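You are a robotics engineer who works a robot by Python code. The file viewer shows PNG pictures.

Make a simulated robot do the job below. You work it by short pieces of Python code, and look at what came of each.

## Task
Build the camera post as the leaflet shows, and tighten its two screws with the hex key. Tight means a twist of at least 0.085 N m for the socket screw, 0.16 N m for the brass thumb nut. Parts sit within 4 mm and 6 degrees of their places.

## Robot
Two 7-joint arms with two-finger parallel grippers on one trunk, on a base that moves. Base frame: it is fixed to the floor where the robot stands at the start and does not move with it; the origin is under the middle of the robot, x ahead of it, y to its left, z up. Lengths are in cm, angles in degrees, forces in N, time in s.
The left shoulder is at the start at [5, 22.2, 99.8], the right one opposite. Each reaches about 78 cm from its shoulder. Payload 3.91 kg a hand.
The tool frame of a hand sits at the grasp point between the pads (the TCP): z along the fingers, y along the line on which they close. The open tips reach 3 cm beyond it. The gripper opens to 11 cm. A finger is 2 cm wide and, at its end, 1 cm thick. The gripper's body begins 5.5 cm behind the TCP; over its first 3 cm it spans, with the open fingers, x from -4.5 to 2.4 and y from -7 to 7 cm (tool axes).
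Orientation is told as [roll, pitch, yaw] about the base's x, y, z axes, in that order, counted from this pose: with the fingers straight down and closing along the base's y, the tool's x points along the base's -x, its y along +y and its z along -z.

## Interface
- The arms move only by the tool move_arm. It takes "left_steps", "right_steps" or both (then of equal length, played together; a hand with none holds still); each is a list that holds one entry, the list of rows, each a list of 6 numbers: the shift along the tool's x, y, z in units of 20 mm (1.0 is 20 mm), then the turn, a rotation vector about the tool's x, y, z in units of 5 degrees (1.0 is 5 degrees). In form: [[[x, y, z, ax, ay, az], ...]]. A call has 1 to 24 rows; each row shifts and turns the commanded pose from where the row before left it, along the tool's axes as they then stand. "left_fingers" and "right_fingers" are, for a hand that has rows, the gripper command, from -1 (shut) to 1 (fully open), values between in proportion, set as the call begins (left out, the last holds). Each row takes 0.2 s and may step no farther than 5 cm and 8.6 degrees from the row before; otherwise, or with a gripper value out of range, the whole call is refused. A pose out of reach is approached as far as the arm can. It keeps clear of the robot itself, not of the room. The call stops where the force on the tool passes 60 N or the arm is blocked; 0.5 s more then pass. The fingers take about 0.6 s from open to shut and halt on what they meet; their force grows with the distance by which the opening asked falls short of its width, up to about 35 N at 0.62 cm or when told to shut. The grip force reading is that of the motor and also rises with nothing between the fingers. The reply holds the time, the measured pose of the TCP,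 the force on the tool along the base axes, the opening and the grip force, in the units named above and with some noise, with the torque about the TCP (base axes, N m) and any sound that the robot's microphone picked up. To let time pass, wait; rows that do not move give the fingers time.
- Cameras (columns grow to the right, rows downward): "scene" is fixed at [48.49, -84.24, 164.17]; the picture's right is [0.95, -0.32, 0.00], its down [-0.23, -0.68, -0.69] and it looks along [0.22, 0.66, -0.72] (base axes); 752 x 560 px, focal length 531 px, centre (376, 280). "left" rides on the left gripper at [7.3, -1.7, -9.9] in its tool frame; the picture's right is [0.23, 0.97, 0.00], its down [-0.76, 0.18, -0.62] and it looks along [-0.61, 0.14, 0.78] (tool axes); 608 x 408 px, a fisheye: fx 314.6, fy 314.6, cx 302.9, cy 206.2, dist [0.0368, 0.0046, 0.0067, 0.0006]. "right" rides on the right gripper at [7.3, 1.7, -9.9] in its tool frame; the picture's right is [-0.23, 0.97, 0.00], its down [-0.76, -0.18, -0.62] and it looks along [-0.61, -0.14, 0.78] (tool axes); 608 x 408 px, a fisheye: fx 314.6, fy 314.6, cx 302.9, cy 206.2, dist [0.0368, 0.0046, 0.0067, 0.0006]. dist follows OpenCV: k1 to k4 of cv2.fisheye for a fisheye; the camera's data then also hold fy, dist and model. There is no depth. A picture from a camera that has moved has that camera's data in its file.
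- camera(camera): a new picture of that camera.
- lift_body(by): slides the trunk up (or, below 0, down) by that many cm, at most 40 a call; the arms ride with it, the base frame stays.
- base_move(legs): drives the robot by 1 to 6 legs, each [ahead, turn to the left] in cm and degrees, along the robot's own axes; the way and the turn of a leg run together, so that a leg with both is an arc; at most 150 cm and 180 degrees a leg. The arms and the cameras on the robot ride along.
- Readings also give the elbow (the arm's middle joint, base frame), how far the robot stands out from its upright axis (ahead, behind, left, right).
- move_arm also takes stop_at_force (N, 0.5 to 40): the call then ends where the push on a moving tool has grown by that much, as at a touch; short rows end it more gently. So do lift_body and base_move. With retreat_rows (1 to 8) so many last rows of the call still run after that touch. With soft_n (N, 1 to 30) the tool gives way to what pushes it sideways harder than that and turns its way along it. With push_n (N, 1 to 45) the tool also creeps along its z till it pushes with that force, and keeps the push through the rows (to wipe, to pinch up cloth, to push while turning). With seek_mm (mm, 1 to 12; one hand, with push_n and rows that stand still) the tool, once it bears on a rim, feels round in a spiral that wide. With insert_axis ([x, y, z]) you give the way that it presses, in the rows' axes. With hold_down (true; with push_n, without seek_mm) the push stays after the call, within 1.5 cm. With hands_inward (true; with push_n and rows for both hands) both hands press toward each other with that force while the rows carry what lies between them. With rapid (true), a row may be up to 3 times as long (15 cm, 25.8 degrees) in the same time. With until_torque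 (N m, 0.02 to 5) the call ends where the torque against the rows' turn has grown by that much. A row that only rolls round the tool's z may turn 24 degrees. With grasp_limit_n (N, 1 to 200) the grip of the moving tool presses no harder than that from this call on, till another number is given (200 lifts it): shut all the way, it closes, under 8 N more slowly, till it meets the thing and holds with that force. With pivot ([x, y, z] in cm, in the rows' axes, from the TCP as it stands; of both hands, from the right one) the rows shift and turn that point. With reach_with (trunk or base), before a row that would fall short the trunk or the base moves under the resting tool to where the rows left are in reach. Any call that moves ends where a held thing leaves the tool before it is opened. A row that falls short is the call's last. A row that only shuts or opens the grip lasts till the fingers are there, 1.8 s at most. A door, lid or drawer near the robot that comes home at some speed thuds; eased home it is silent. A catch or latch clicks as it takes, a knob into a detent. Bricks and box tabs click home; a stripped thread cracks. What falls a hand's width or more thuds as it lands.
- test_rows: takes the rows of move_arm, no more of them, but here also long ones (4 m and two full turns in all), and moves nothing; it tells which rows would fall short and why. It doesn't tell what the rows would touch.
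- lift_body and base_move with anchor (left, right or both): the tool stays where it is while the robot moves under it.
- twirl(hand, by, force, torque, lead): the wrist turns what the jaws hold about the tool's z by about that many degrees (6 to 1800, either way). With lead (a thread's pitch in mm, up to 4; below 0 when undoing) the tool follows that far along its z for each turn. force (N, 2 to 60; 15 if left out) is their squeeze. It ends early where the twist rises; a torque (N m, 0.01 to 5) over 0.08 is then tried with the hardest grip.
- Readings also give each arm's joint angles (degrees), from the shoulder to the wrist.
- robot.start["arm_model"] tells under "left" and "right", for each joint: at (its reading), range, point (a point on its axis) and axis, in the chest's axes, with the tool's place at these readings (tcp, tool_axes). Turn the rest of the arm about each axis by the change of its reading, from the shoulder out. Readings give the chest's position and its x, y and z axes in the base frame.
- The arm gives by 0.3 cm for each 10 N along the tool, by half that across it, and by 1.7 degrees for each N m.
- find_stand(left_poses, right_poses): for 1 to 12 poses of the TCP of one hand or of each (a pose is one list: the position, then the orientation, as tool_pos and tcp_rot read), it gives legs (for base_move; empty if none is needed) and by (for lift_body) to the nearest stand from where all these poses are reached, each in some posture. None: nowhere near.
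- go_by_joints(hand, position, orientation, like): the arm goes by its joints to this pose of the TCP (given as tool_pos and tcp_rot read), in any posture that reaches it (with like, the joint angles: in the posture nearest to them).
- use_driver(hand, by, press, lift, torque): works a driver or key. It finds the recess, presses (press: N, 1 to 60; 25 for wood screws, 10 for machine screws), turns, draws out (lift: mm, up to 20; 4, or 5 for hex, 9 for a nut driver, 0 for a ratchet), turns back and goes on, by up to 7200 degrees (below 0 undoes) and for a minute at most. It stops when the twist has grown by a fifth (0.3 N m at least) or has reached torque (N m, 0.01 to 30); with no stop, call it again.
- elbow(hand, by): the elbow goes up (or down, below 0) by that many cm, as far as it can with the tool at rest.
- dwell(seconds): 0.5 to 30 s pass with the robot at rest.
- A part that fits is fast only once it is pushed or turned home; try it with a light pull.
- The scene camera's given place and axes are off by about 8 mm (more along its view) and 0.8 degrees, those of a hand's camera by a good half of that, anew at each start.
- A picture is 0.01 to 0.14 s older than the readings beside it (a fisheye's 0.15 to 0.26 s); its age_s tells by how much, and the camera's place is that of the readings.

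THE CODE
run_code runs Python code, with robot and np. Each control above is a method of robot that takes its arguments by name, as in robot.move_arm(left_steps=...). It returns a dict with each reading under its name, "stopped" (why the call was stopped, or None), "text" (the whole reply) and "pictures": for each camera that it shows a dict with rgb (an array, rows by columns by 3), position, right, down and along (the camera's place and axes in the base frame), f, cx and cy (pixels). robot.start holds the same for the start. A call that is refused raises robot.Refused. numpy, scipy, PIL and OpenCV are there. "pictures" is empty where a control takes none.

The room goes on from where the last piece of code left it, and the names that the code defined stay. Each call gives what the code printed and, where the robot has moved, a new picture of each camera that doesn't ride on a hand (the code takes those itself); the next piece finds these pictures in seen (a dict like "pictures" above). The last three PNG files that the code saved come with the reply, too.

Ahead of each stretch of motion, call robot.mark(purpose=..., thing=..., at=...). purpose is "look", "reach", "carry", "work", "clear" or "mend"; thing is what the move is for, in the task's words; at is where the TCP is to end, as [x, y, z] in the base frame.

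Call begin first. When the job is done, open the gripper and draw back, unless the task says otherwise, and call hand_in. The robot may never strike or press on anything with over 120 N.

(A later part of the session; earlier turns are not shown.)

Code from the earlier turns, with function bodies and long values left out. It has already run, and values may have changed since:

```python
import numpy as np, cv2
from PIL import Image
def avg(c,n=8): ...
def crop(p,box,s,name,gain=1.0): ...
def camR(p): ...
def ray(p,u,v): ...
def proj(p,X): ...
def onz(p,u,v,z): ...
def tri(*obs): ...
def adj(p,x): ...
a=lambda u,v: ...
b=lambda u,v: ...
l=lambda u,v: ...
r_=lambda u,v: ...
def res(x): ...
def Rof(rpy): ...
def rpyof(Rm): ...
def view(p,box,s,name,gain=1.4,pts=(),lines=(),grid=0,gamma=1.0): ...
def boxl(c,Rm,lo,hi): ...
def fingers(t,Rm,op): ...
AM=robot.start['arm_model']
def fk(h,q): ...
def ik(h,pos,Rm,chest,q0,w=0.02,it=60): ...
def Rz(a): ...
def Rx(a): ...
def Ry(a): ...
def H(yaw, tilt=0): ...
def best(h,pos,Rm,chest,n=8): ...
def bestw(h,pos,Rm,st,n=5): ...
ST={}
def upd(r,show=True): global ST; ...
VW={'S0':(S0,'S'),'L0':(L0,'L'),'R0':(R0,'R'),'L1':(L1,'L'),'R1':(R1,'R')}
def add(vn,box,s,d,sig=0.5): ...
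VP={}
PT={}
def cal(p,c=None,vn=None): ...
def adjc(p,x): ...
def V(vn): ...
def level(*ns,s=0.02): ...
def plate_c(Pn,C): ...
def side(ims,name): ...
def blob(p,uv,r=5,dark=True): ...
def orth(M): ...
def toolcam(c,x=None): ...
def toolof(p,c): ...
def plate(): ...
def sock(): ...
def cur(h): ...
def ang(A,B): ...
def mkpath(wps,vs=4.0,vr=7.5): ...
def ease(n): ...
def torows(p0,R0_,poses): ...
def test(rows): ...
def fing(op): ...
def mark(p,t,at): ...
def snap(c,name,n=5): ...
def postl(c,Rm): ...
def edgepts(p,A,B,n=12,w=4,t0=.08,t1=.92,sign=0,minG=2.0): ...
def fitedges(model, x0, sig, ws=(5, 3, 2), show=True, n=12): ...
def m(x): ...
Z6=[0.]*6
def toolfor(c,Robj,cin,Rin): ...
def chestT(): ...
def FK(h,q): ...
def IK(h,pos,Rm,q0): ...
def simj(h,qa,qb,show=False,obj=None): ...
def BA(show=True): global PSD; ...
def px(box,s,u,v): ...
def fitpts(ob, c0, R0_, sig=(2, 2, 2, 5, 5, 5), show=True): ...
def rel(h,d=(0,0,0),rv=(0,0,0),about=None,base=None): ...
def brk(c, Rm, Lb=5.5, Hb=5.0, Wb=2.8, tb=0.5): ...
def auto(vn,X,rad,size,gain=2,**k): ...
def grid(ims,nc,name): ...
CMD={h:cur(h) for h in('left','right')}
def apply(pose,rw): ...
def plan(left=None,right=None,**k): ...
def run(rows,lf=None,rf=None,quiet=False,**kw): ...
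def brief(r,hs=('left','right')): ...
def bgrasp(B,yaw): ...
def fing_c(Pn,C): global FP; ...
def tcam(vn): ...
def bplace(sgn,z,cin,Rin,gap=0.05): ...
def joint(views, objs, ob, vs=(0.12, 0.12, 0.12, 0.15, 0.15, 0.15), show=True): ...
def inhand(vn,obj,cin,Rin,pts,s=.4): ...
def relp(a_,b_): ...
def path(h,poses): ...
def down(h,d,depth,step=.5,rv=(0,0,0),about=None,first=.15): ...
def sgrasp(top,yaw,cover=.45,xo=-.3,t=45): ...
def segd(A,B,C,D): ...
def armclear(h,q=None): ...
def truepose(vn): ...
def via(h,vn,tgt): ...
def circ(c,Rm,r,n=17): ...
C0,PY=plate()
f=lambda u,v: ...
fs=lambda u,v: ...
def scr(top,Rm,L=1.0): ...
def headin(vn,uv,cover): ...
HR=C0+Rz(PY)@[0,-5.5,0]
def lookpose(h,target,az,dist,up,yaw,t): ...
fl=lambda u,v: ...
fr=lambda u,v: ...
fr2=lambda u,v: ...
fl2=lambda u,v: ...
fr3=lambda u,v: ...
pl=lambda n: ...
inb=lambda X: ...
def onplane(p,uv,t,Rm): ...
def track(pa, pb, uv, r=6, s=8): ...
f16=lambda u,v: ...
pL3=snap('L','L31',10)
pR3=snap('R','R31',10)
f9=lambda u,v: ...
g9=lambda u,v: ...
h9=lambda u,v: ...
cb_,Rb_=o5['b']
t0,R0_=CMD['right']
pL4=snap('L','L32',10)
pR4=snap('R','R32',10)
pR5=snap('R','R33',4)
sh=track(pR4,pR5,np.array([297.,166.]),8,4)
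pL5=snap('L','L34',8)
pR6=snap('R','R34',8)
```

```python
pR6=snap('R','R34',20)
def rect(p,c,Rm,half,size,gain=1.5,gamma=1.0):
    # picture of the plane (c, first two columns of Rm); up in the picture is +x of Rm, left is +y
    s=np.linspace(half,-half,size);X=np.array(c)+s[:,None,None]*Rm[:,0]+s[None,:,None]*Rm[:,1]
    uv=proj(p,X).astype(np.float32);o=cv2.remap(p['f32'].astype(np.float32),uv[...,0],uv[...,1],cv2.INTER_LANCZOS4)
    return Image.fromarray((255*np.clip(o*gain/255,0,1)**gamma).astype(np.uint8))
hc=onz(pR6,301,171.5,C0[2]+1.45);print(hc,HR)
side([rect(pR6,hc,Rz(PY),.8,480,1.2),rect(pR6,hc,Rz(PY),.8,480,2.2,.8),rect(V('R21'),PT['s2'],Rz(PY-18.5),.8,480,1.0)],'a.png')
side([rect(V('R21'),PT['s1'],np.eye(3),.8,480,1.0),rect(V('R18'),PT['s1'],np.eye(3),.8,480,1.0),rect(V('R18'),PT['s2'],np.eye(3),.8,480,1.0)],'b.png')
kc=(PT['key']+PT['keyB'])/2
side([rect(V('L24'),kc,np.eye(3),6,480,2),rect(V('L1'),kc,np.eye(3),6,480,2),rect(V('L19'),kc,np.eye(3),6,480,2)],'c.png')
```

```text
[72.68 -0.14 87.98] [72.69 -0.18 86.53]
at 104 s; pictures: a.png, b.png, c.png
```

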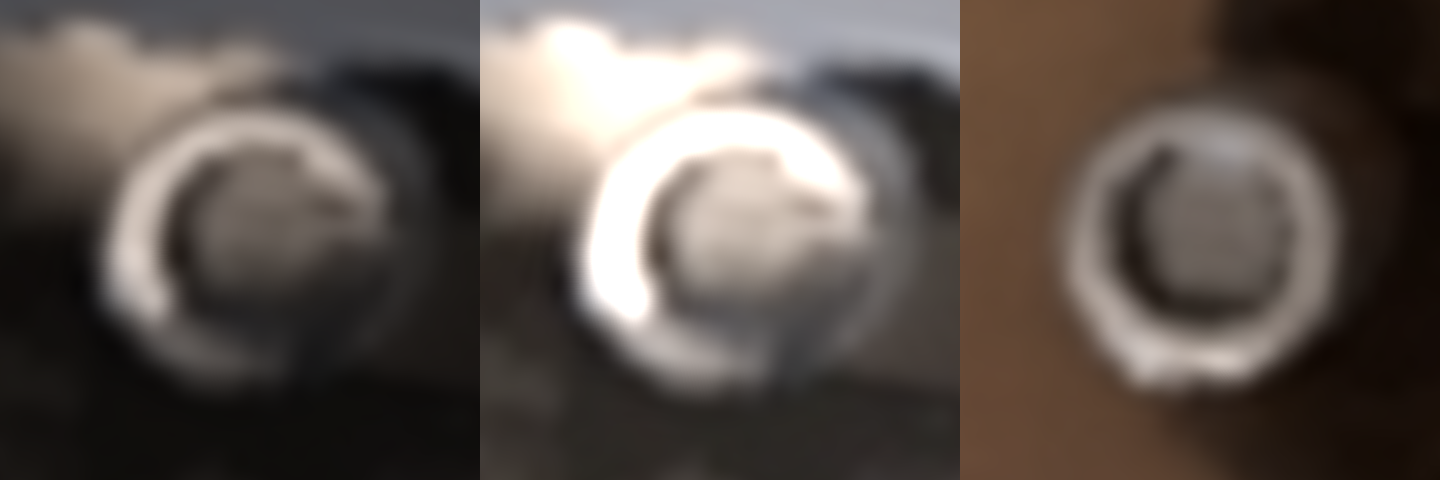

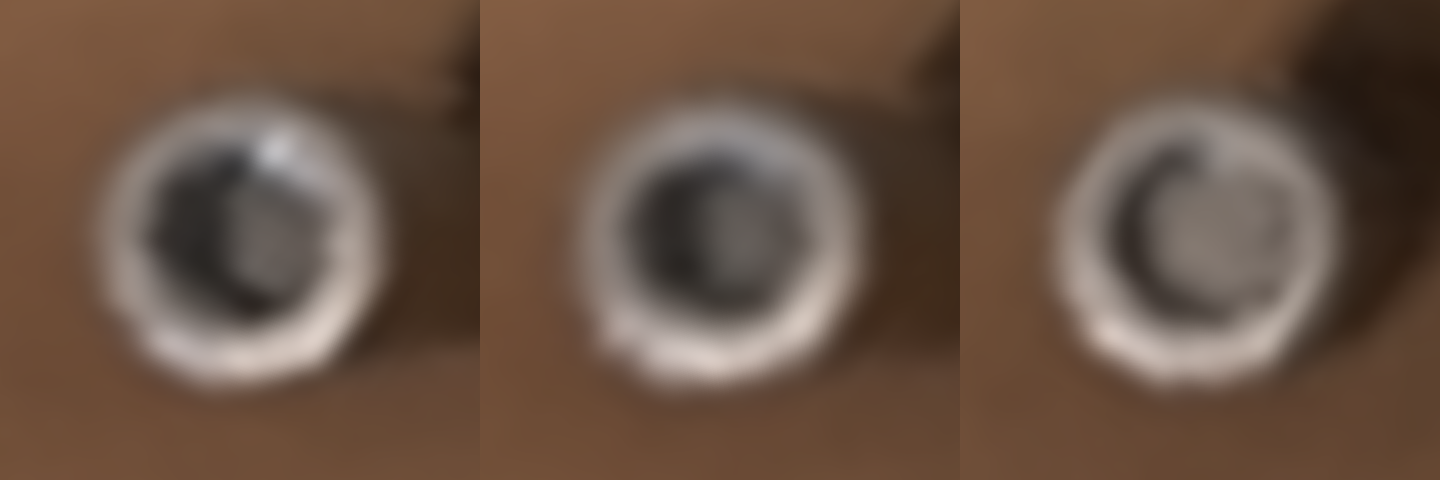

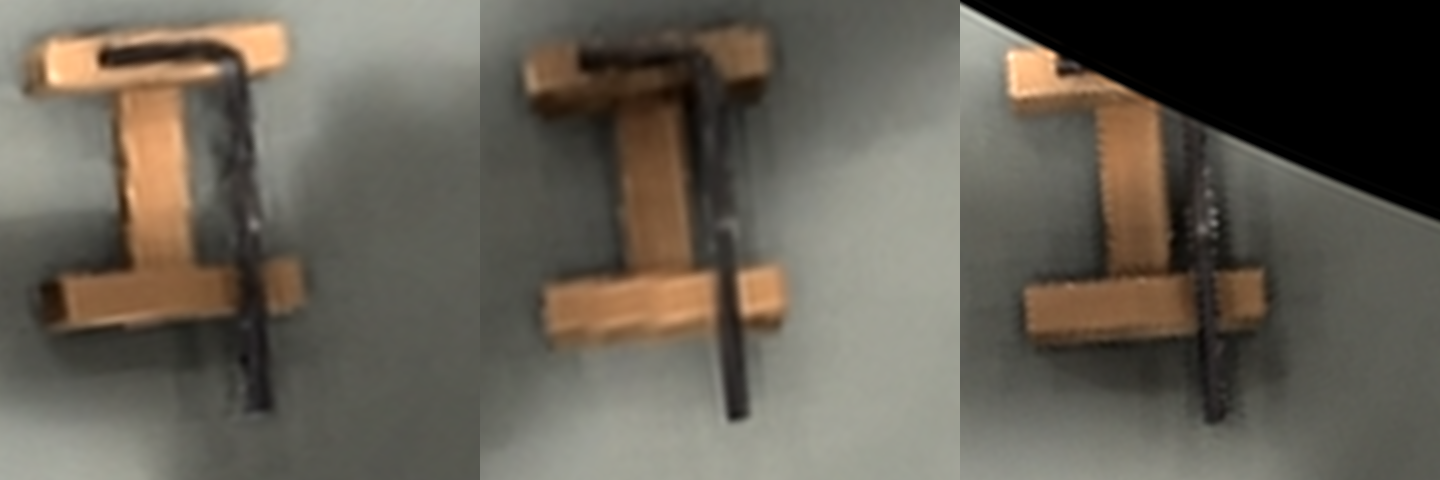

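```python
def keypose(tip,az,tw,hg=5.4,zg=2.15):
    Rm=H(az,-tw); return np.array(tip)+[0,0,hg]-zg*Rm[:,2],Rm
def scan(h,st,poses,seeds):
    x,y,hd,cz=st;Q=Rz(-hd);out=[]
    for p,Rm in poses:
        o=[ik(h,Q@(p-[x,y,0]),Q@Rm,np.array([0,0,cz]),s,it=40) for s in seeds];ok=[k for k in o if k[1]<.05]
        out.append(max(ok,key=lambda k:k[3]) if ok else min(o,key=lambda k:k[1]))
    return out
seeds=[[110,5,-125,100,-45,10,-30],[100,10,-110,50,-45,80,-90],[110,0,-120,120,100,60,-150],[110,0,-120,120,-100,-60,30]]
for hd in(0,12,22):
  for tw in(62,70):
    kp=np.array([83.3,-15.5,86.4]);Rk=H(186,90-tw)
    ps=[(kp-2.15*Rk[:,2],Rk)]+[keypose(HR+[0,0,1.2],PY+a_,tw) for a_ in(-15,-30,-45,-90,-150,-165,-180)]
    o=scan('right',(34.1,-14.3,hd-1,112.8),ps,seeds)
    print(hd,tw,[(round(k[1],1),round(k[3]),int(k[0][3]),int(k[0][5])) for k in o])
```

```text
0 62 [(np.float64(0.7), 8, 17, 107), (np.float64(4.6), 5, 17, 109), (np.float64(0.0), 13, 36, 95), (np.float64(0.0), 27, 61, 72), (np.float64(0.0), 30, 105, 2), (np.float64(0.0), 20, 116, -87), (np.float64(0.0), 9, 108, -99), (np.float64(0.3), 0, 97, -106)]
0 70 [(np.float64(0.0), 18, 38, 96), (np.float64(3.8), 0, 7, 115), (np.float64(0.0), 9, 26, 101), (np.float64(0.0), 26, 57, 75), (np.float64(0.0), 39, 105, 3), (np.float64(0.0), 23, 116, -90), (np.float64(0.0), 10, 107, -105), (np.float64(0.2), 0, 96, -114)]
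12 62 [(np.float64(0.0), 18, 50, 96), (np.float64(0.0), 14, 41, 101), (np.float64(0.0), 33, 62, 82), (np.float64(0.0), 46, 78, 62), (np.float64(0.0), 21, 116, -7), (np.float64(0.0), 20, 123, -91), (np.float64(0.0), 14, 115, -100), (np.float64(0.0), 5, 104, -104)]
12 70 [(np.float64(0.0), 26, 63, 88), (np.float64(0.0), 7, 30, 108), (np.float64(0.0), 29, 57, 85), (np.float64(0.0), 46, 75, 64), (np.float64(0.0), 28, 116, -6), (np.float64(0.0), 16, 123, -99), (np.float64(0.0), 8, 114, -106), (np.float64(0.0), 2, 103, -110)]
22 62 [(np.float64(0.0), 23, 68, 92), (np.float64(0.0), 23, 61, 92), (np.float64(0.0), 40, 76, 75), (np.float64(0.0), 53, 90, 61), (np.float64(0.0), 18, 125, -12), (np.float64(0.0), 14, 130, -96), (np.float64(0.0), 16, 122, -99), (np.float64(0.0), 10, 111, -102)]
22 70 [(np.float64(0.0), 30, 78, 85), (np.float64(0.0), 18, 55, 96), (np.float64(0.0), 37, 72, 78), (np.float64(0.0), 55, 88, 58), (np.float64(0.0), 19, 124, -11), (np.float64(0.0), 10, 129, -105), (np.float64(0.0), 8, 120, -106), (np.float64(0.0), 5, 109, -108)]
at 104 s; pictures: none, as the robot has not moved
```

```python
add('L24',(150,0),4,dict(key=(456,157),keyS=(186,224,1),nut=(667,360),cBR=(369,434),cFL=(665,1094)))
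BA(False);C0,PY=plate();print(C0,PY,PT['key'],PT['keyB'],PT['keyS'])
kd=PT['keyB']-PT['key'];kyaw=np.degrees(np.arctan2(kd[1],kd[0]));print(kyaw)
TW=70;HG=5.4;ZG=2.15
kp=PT['key']+Rz(kyaw)@[HG,0,0];Rk=H(180+kyaw,90-TW);gk=kp-ZG*Rk[:,2];prek=gk+[0,0,3.2]
Lo,Ro=lookpose('left',HR+[0,0,1.3],145,12.5,19,100,-42)
t0,R0_=CMD['right']
rows=plan(right=[(t0-3*R0_[:,2]+[0,0,.8],R0_),([79,-12,96],H(-135,-20)),(prek,Rk)],left=[(Lo,Ro)],vs=3.5,vr=7)
r=test(rows)
if 'every row' in r['text']:
    mark('reach','hex key',gk)
    run(rows,rf=2.0)
    pL=snap('L','L35',8);pR=snap('R','R35',8)
    view(pR,(170,20,430,280),4.5,'a.png',2,grid=10,pts=list(PT.values()));view(pL,(40,40,300,260),4.5,'b.png',2,grid=10,pts=list(PT.values()))
```

```text
[73.04  5.3  86.52] -3.4957662816149195 [ 77.96 -16.05  86.42] [ 86.96 -15.11  86.41] [ 86.9  -11.97  86.41]
5.95740597312258
tcp [60.97  5.51 94.53] tips [61.32  3.54 92.3 ] wrist [ 58.76  18.04 108.65] pixel [154.84  71.86]
{'left': 18, 'right': 18} every row is in reach
t 107.7 stopped: None
  left [60.94, 5.82, 94.58] [-0.1, 41.9, 100.3] F [-0.3, -0.2, 0.2] T [0.03, -0.01, 0.02] op 4.18 gf 0.1 
    q [69.9, 98.8, -82.8, 143.4, -68.5, 47.1, -47.4] elb [37.6, 37.52, 113.85]
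  right [84.15, -15.32, 91.63] [-0.2, -20.1, -173.9] F [-0.2, 0.6, 0.1] T [0.01, -0.01, 0.0] op 2.0 gf 0.1 
    q [100.7, -9.7, -132.4, 40.0, -37.0, 89.6, 30.1] elb [67.94, -30.59, 116.68]
  err left [-0.03  0.31  0.05] [ 0.11 -0.06  0.37]
  err right [ 0.09  0.1  -0.01] [0.18 0.12 0.07]
at 108 s; pictures: scene, a.png, b.png
```

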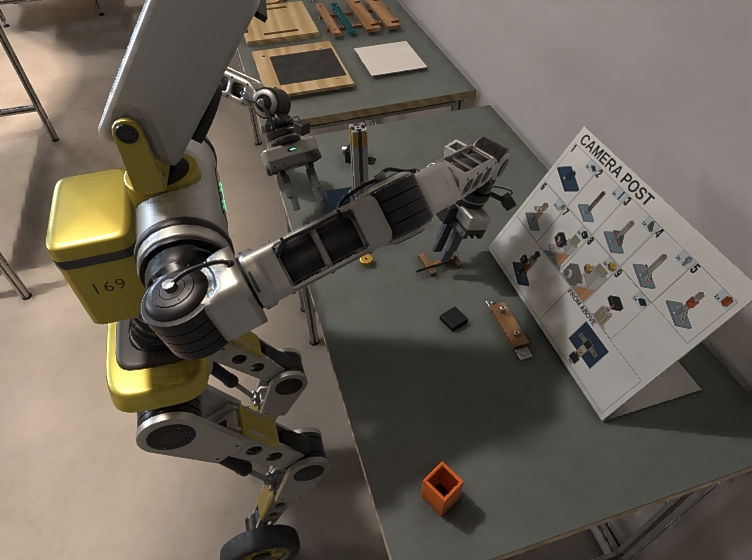

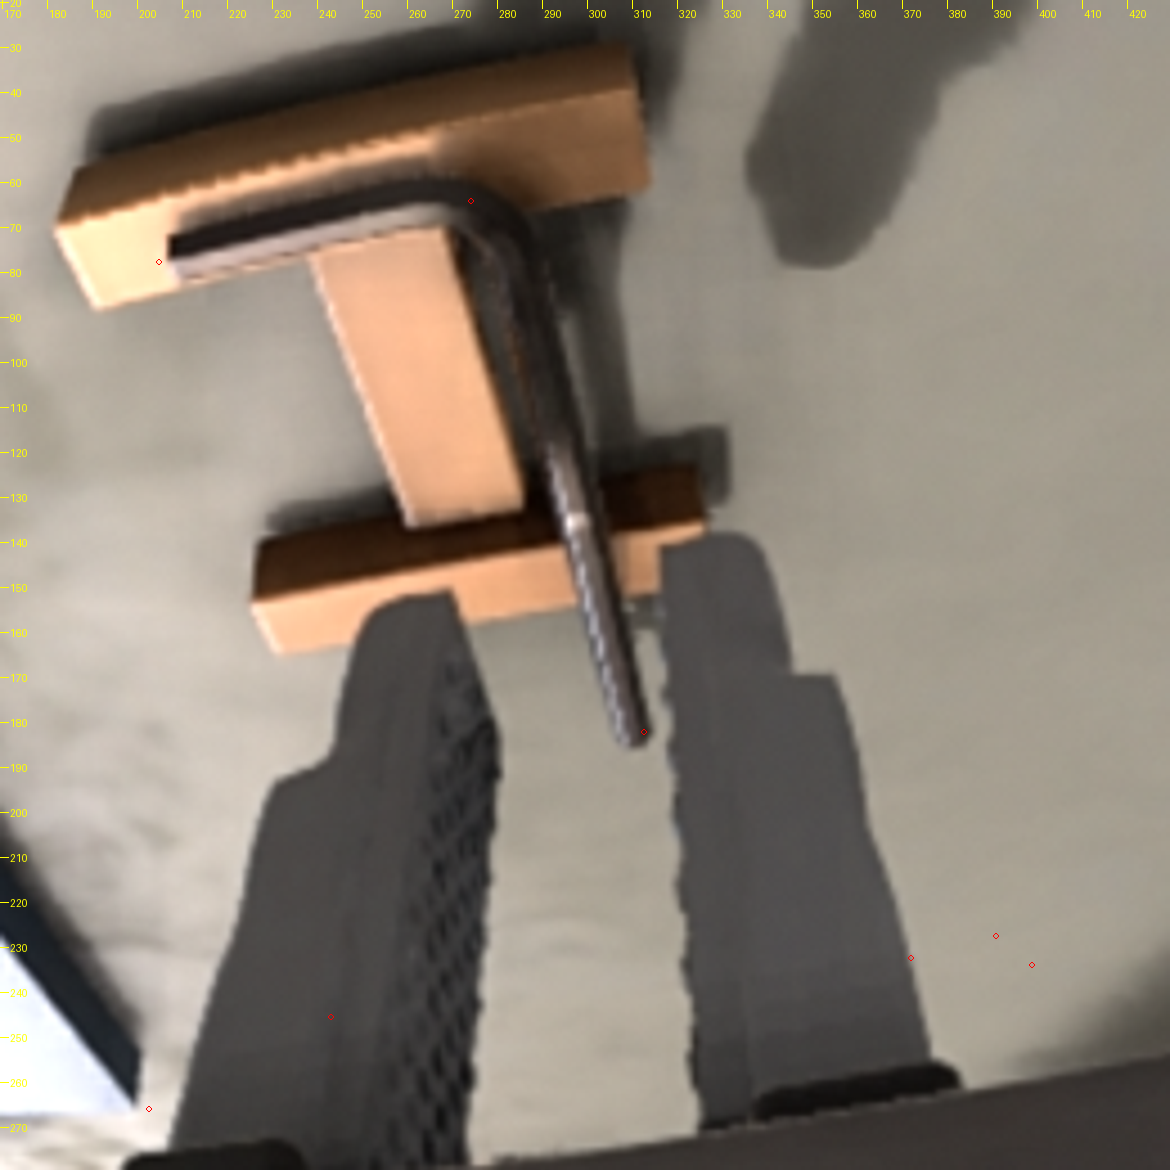

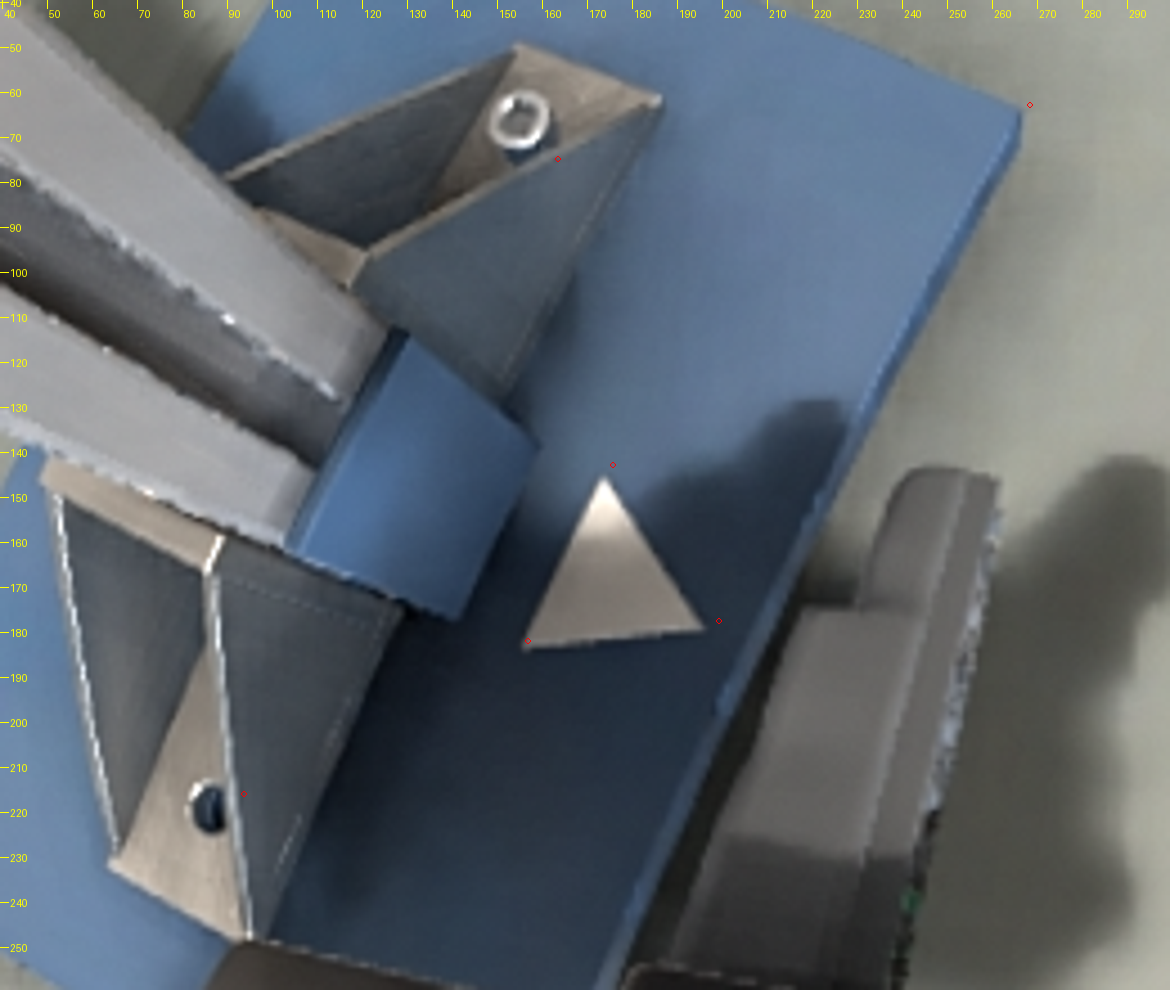

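```python
add('R35',(170,20),4.5,dict(key=(634,738,.6),keyS=(170,260,.6),cBR=(139,1110,1)))
add('L35',(40,40),4.5,dict(cFR=(1023,115),tip=(708,630),triL=(521,651),triR=(604,473)))
BA(False);C0,PY=plate();print(C0,PY,PT['key'],PT['keyS'],VP['R35'],VP['L35'])
pR=V('R35');f=lambda u,v:px((170,20),4.5,u,v)
zk=(PT['key'][2]+PT['keyS'][2])/2
K0=onz(pR,*f(634,738),zk);K1=onz(pR,*f(571,500),zk);K2=onz(pR,*f(533,330),zk);print(K0,K1,K2)
kd=K2-K0;kyaw=np.degrees(np.arctan2(kd[1],kd[0]));print(kyaw)
kp=K0+Rz(kyaw)@[HG,0,0];Rk=H(180+kyaw,90-TW);gk,_=via('right','R35',(kp-ZG*Rk[:,2],Rk))
rows=plan(right=[(gk+[0,0,1.5],Rk),(gk,Rk)],vs=.8)
r=run(rows,rf=1.5,stop_at_force=4)
pR=snap('R','R36',8)
ax=lambda s:np.array([0,0,ZG])+H(0,-TW).T@[0,0,s-HG]
view(tcam('R36'),(190,40,400,260),5,'a.png',2,grid=10,lines=[[ax(0),ax(9.2)]])
```

```text
[73.03  5.32 86.57] -3.5949253683741915 [ 77.96 -15.98  86.4 ] [ 87.02 -12.06  86.33] [ 0.   -0.05 -0.11  0.07 -0.01  0.07] [ 0.09 -0.08 -0.    0.07  0.07 -0.01]
[ 77.95 -15.91  86.36] [ 82.86 -15.59  86.36] [ 85.42 -15.5   86.36]
3.1206364712378694
t 109.3 stopped: None
  right [84.05, -15.45, 88.63] [-0.2, -20.3, -176.5] F [-0.3, 0.9, 1.4] T [0.03, 0.06, -0.03] op 1.56 gf 0.4 
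    q [94.6, -7.5, -124.7, 39.8, -46.8, 88.5, 34.3] elb [68.08, -31.62, 114.46]
  err right [0.09 0.1  0.16] [0.17 0.31 0.31]
at 109 s; pictures: scene, a.png
```

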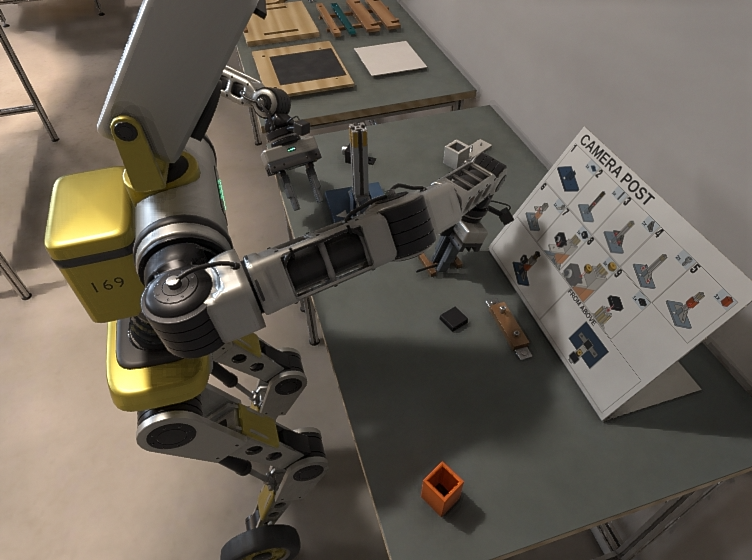

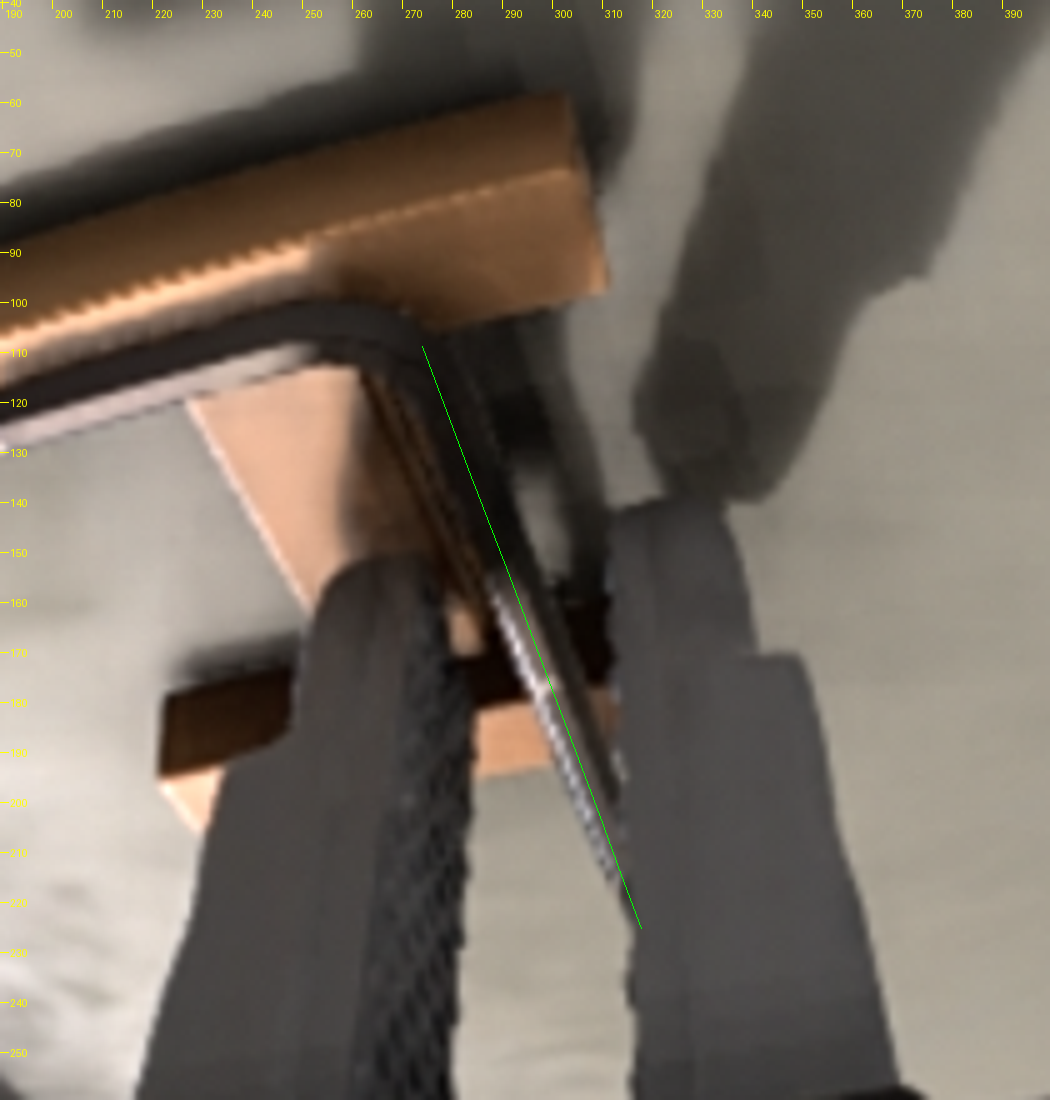

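```python
import inspect
print(cur('right'),cur('left'))
print(CMD)
```

```text
(array([ 84.05, -15.45,  88.63]), array([[ 0.94,  0.06, -0.35],
       [ 0.06, -1.  , -0.02],
       [-0.35, -0.  , -0.94]])) (array([60.95,  5.81, 94.56]), array([[ 0.13, -0.98,  0.12],
       [-0.73, -0.18, -0.66],
       [ 0.67, -0.  , -0.74]]))
{'left': (array([60.97,  5.51, 94.53]), array([[ 0.13, -0.98,  0.12],
       [-0.73, -0.17, -0.66],
       [ 0.67,  0.  , -0.74]])), 'right': (array([ 83.96, -15.55,  88.47]), array([[ 0.94,  0.05, -0.34],
       [ 0.05, -1.  , -0.02],
       [-0.34,  0.  , -0.94]]))}
at 109 s; pictures: none, as the robot has not moved
```

```python
pR=snap('R','R37');pL=snap('L','L36');pS=snap('S','S20')
view(pR,(0,0,608,408),1.6,'a.png',grid=50)
view(pL,(0,0,608,408),1.6,'b.png',grid=50)
view(pS,(150,100,650,480),2.2,'c.png',grid=50,gain=1.1)
print(gk,Rk,HG,ZG,TW)
```

```text
[ 83.96 -15.55  88.47] [[ 0.94  0.05 -0.34]
 [ 0.05 -1.   -0.02]
 [-0.34  0.   -0.94]] 5.4 2.15 70
at 109 s; pictures: a.png, b.png, c.png
```

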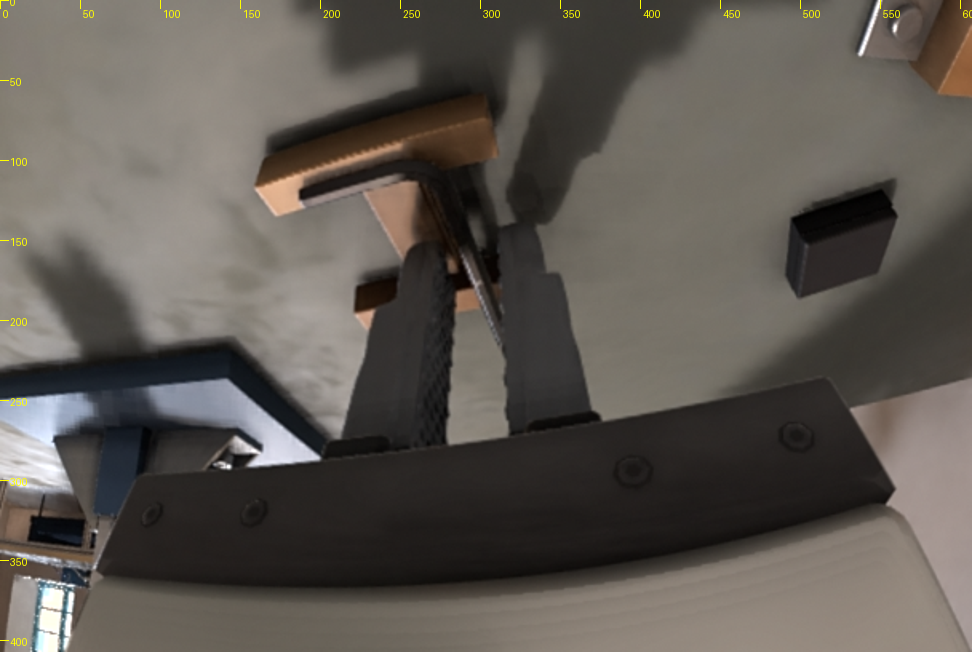

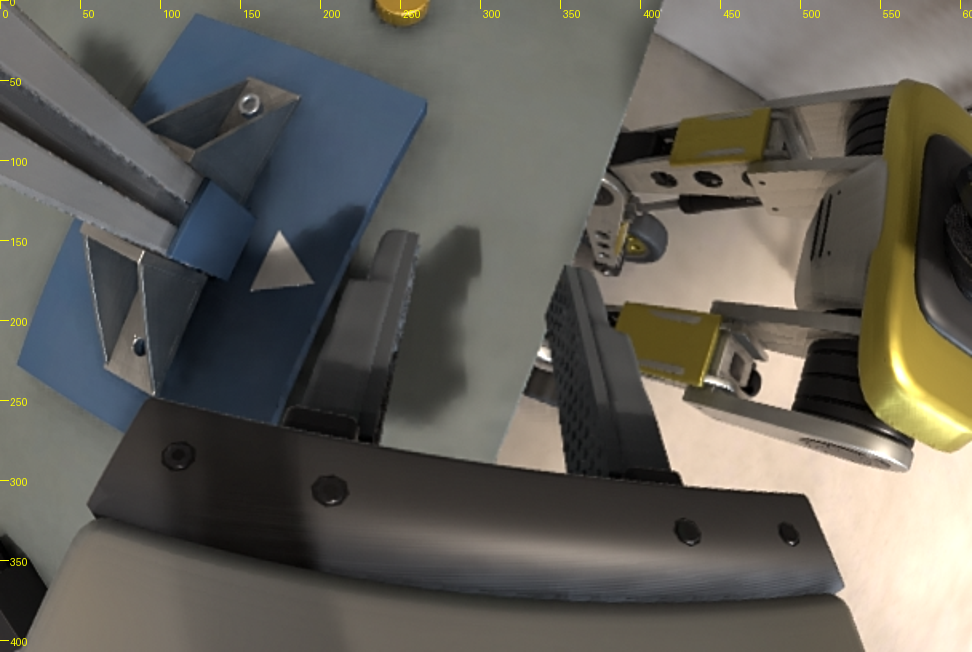

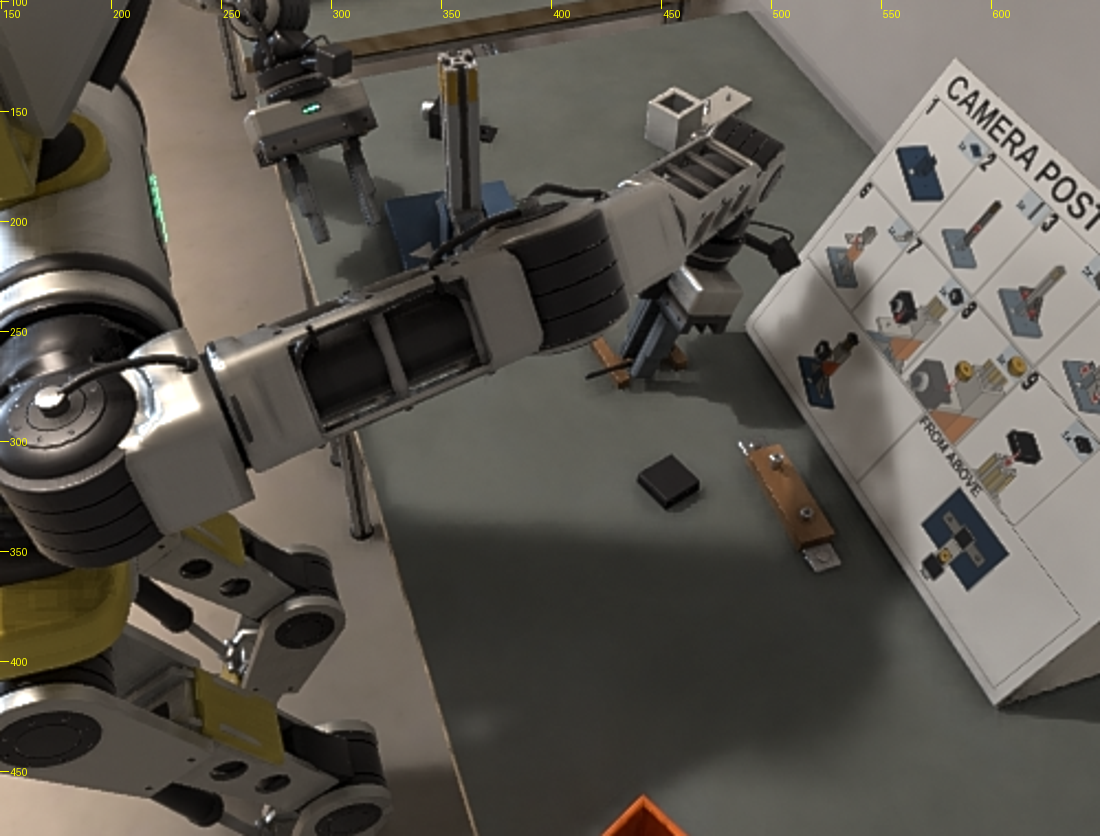

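```python
a=view(pS,(470,285,550,370),9,None,gain=1.2,pts=[(89.35,-31.0,87.74)])
b=view(V('S0'),(470,285,550,370),9,None,gain=1.2)
side([a,b],'a.png')
print({k:np.round(v,2) for k,v in PT.items() if k.startswith('s')})
print(list(VW))
```

```text
{'s2': array([ 89.26, -36.57,  87.73]), 's1': array([ 89.35, -30.98,  87.73]), 'slA': array([ 62.6 , -57.56,  90.96]), 'slB': array([ 66.22, -55.84,  90.97]), 'slC': array([ 67.98, -59.54,  90.97]), 'slD': array([ 64.28, -61.19,  90.97]), 'slAb': array([ 62.56, -57.53,  85.1 ]), 'slBb': array([ 66.29, -55.81,  85.09])}
['S0', 'L0', 'R0', 'L1', 'R1', 'L2', 'R2', 'S2', 'R3', 'R4', 'L5', 'R5', 'L6', 'R6', 'L7', 'R7', 'L8', 'L9', 'R9', 'R10', 'R11', 'R12', 'L13', 'R13', 'L14', 'R14', 'R15', 'L15', 'R16', 'L16', 'R17', 'R18', 'L19', 'L20', 'L21', 'R21', 'L22', 'R22', 'R23', 'L24', 'R24', 'L25', 'R25', 'L26', 'R26', 'R27', 'L27', 'L28', 'L29', 'R29', 'L30', 'R30', 'L31', 'R31', 'L32', 'R32', 'R33', 'L34', 'R34', 'L35', 'R35', 'R36', 'R37', 'L36', 'S20']
at 109 s; pictures: a.png
```

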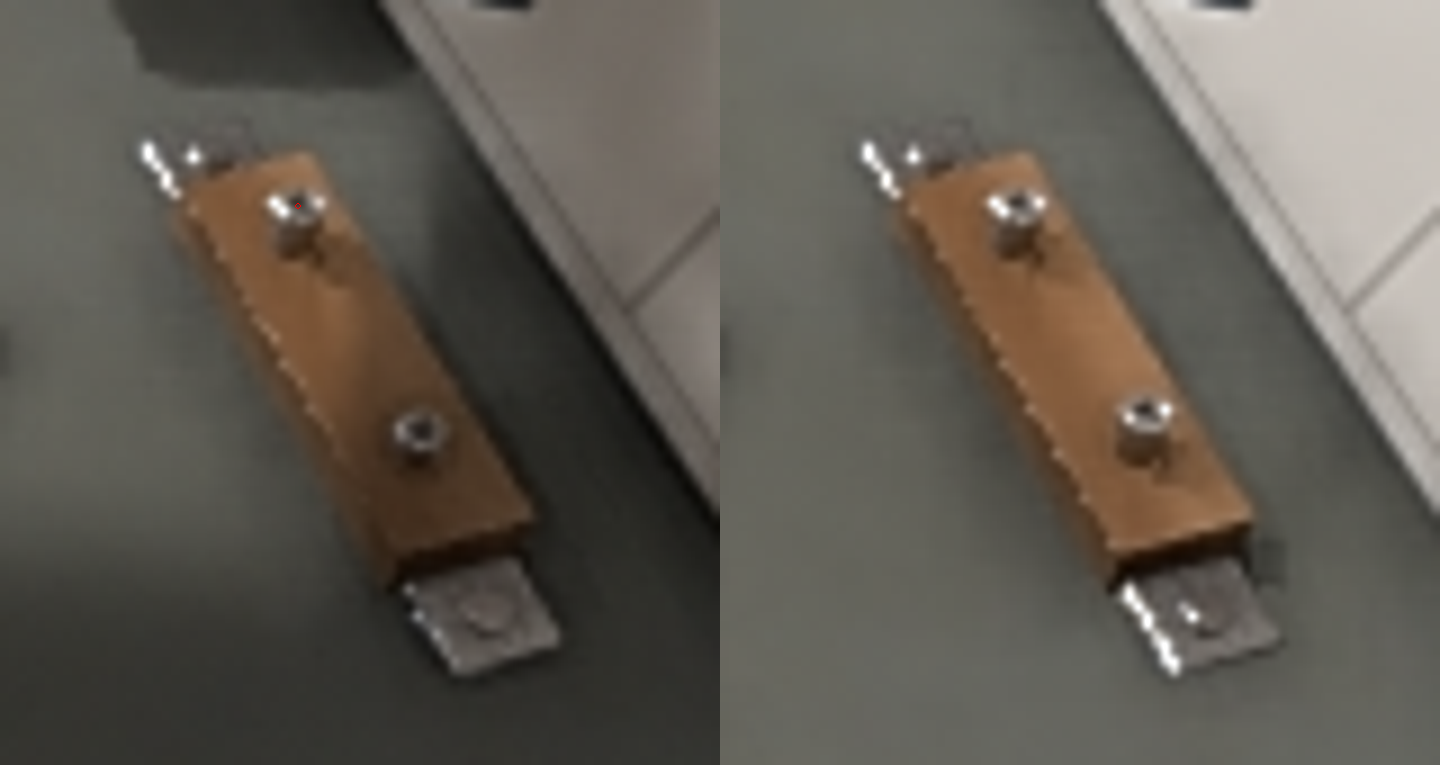

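```python
mark('reach','hex key',gk)
r=run(path('right',[rel('right',(0,0,-0.12),base=CMD['right'])]*1+[rel('right',(0,0,-0.12),base=CMD['right'])]*4),rf=0,grasp_limit_n=200)
pR=snap('R','R38')
view(pR,(150,50,400,300),4,'a.png',grid=20,gain=1.8)
```

```text
t 110.4 stopped: None
  right [84.05, -15.48, 88.62] [-0.4, -20.1, -176.5] F [-0.2, 1.2, 6.5] T [0.05, 0.01, -0.03] op 0.43 gf 34.4 
    q [94.6, -7.3, -124.7, 40.0, -46.8, 88.3, 34.3] elb [68.3, -31.85, 114.45]
  err right [0.09 0.07 0.27] [0.37 0.12 0.24]
at 110 s; pictures: scene, a.png
```

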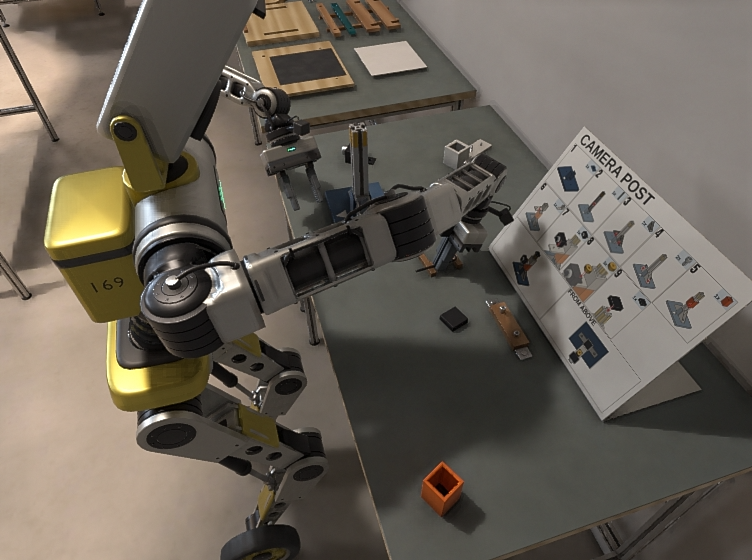

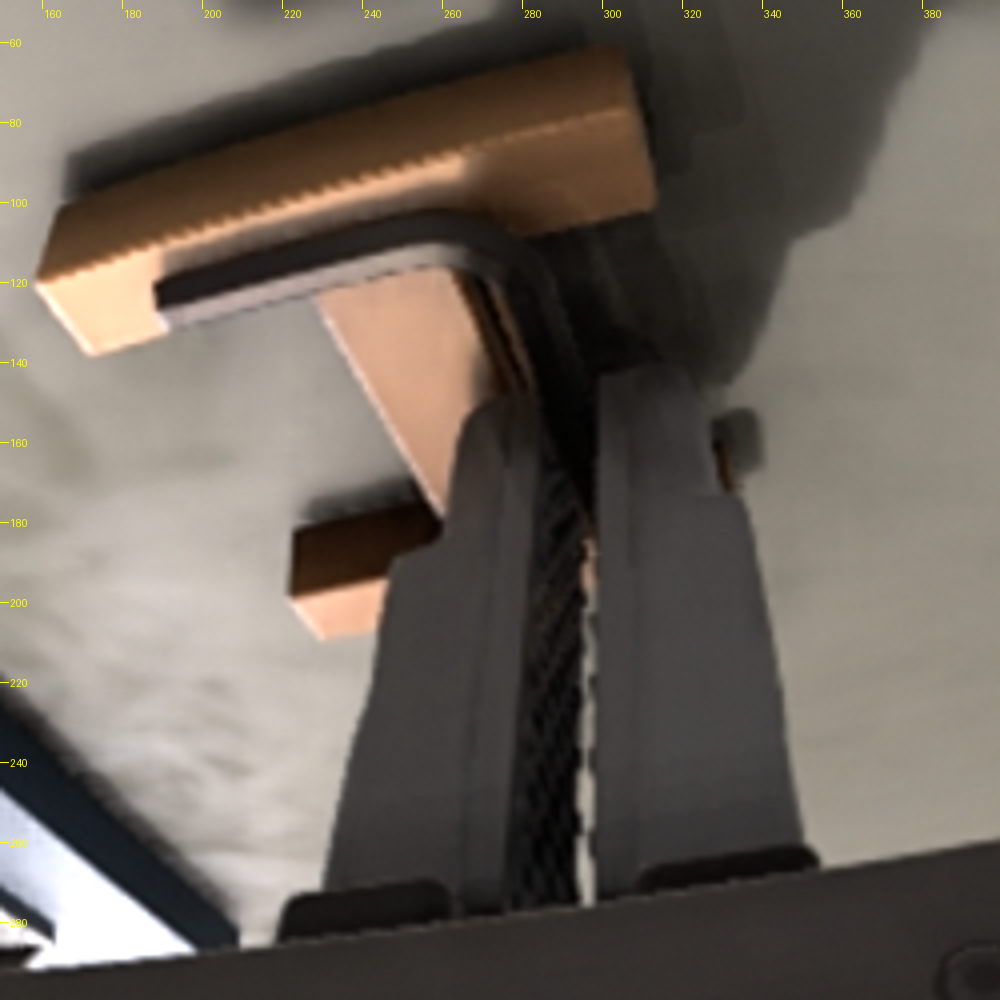

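```python
print(ST['text'])
print(np.array(AM['right']['range']))
tipR=np.array([HR[0],HR[1],87.75])
azs=list(range(20,-191,-15))
def chain(h,st,poses,q0):
    x,y,hd,cz=st;Q=Rz(-hd);out=[];q=np.array(q0,float)
    for p,Rm in poses:
        o=ik(h,Q@(p-[x,y,0]),Q@Rm,np.array([0,0,cz]),q,it=60);out.append(o)
        if o[1]<.3:q=o[0]
    return out
q0=ST['right_joint angles']
for st in [(34.3,-14.05,-1,112.9),(34.3,-14.05,-1,120),(34.3,-14.05,15,112.9),(34.3,-14.05,25,112.9),(34.3,-14.05,15,120),(34.3,-14.05,25,120)]:
    mid=azs.index(-70)
    a=chain('right',st,[keypose(tipR,z,70) for z in azs[mid::-1]],q0)[::-1];b=chain('right',st,[keypose(tipR,z,70) for z in azs[mid+1:]],a[-1][0])
    print(st,' '.join(f"{z}:{'%.0f'%o[3] if o[1]<.05 else 'x%.1f'%o[1]}" for z,o in zip(azs,a+b)))
    if st[2] in(-1,15) and st[3]<115:
        for z,o in list(zip(azs,a+b))[::2]: print('    ',z,np.round(o[0]),np.round(Rz(st[2])@o[2]+[st[0],st[1],0]))
```

```text
time: 110.4
left_tool_pos: [60.91, 5.81, 94.56]
left_tcp_rot: [-0.1, 42.0, 100.3]
left_wrist_force: [0.0, -0.5, 0.4]
left_mean force: [0.11, 0.07, -0.15]
left_ft_torque: [0.02, 0.0, 0.0]
left_opening: 4.18
left_grasp_force: 0.0
left_joint angles: [69.5, 98.6, -83.4, 143.2, -69.0, 46.5, -47.6]
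left_elbow: [37.9, 37.71, 114.22]
right_tool_pos: [84.05, -15.48, 88.62]
right_tcp_rot: [-0.4, -20.1, -176.5]
right_wrist_force: [-0.2, 1.2, 6.5]
right_mean force: [-0.47, 1.08, 6.45]
right_ft_torque: [0.05, 0.01, -0.03]
right_opening: 0.43
right_grasp_force: 34.4
right_joint angles: [94.6, -7.3, -124.7, 40.0, -46.8, 88.3, 34.3]
right_elbow: [68.3, -31.85, 114.45]
right joints allow a turn about the tool's z of: [140.0, -210.0]
trunk travel left (down, up): [-37.1, 11.1]
robot x, y, heading: [34.32, -14.05, -1.0]
stands out: [63.3, 29.3, 58.3, 29.3]
chest position: [34.16, -14.33, 113.18]
chest axes: [[0.9999, -0.0169, 0.0006], [0.0169, 0.9999, -0.0001], [-0.0006, 0.0001, 1.0]]
[[ -66.  170.]
 [ -23.  147.]
 [-147.  147.]
 [   2.  144.]
 [-164.  164.]
 [-115.  115.]
 [-172.  172.]]
(34.3, -14.05, -1, 112.9) 20:x17.0 5:x12.5 -10:x7.7 -25:x2.5 -40:19 -55:31 -70:40 -85:45 -100:34 -115:16 -130:x5.0 -145:x2.8 -160:5 -175:x0.6 -190:x5.4
     20 [  83.  -16.  -94.   17.  -47.  111. -130.] [ 67. -27. 109.]
     -10 [  78.  -16.  -88.   17.  -41.  111. -116.] [ 66. -26. 107.]
     -40 [ 73.  -4. -84.  44. -37.  90. -98.] [ 67. -33. 105.]
     -70 [ 61.  17. -74.  85. -57.  52. -68.] [ 65. -44.  99.]
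     -100 [  49.   23.  -69.  110. -117.   34.   -9.] [ 60. -47.  95.]
     -130 [  14.    2.  -52.  122. -164.   59.    9.] [ 47. -36.  84.]
     -160 [  99.  -16. -120.  114. -159.   93.  127.] [ 67. -27. 116.]
     -190 [  90.  -23. -114.   92. -143.  114.  129.] [ 66. -24. 112.]
(34.3, -14.05, -1, 120) 20:x16.7 5:x12.3 -10:x7.9 -25:x4.0 -40:12 -55:28 -70:37 -85:43 -100:41 -115:19 -130:x1.7 -145:x7.6 -160:x17.9 -175:x22.2 -190:1
(34.3, -14.05, 15, 112.9) 20:x11.4 5:x8.5 -10:0 -25:20 -40:37 -55:52 -70:42 -85:30 -100:20 -115:10 -130:x6.9 -145:x19.3 -160:7 -175:7 -190:1
     20 [  81.  -23. -100.    2.  -44.  115. -140.] [ 67. -14. 108.]
     -10 [  78.   -4.  -93.   28.  -33.  115. -114.] [ 72. -23. 107.]
     -40 [ 67.  24. -76.  72. -41.  78. -88.] [ 73. -37. 102.]
     -70 [ 57.  40. -72. 102. -57.  42. -64.] [ 69. -46. 100.]
     -100 [  26.   33.  -45.  124. -128.   44.   -7.] [ 61. -45.  90.]
     -130 [  -8.   -9.  -31.  134. -164.   62.  -13.] [ 41. -30.  84.]
     -160 [  97.   -4. -122.  123. -157.  105.  132.] [ 72. -23. 116.]
     -190 [ 103.  -22. -122.  101. -121.  112.  149.] [ 67. -15. 118.]
(34.3, -14.05, 25, 112.9) 20:x11.2 5:x2.0 -10:12 -25:27 -40:41 -55:45 -70:32 -85:21 -100:12 -115:6 -130:x6.2 -145:x13.1 -160:x19.3 -175:x19.7 -190:6
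(34.3, -14.05, 15, 120) 20:x8.4 5:x5.4 -10:x1.4 -25:18 -40:35 -55:51 -70:49 -85:37 -100:28 -115:15 -130:x1.6 -145:x6.7 -160:x15.5 -175:12 -190:7
(34.3, -14.05, 25, 120) 20:x7.0 5:x5.9 -10:10 -25:26 -40:40 -55:53 -70:40 -85:29 -100:21 -115:15 -130:x0.9 -145:x6.0 -160:x13.9 -175:19 -190:10
at 110 s; pictures: none, as the robot has not moved
```

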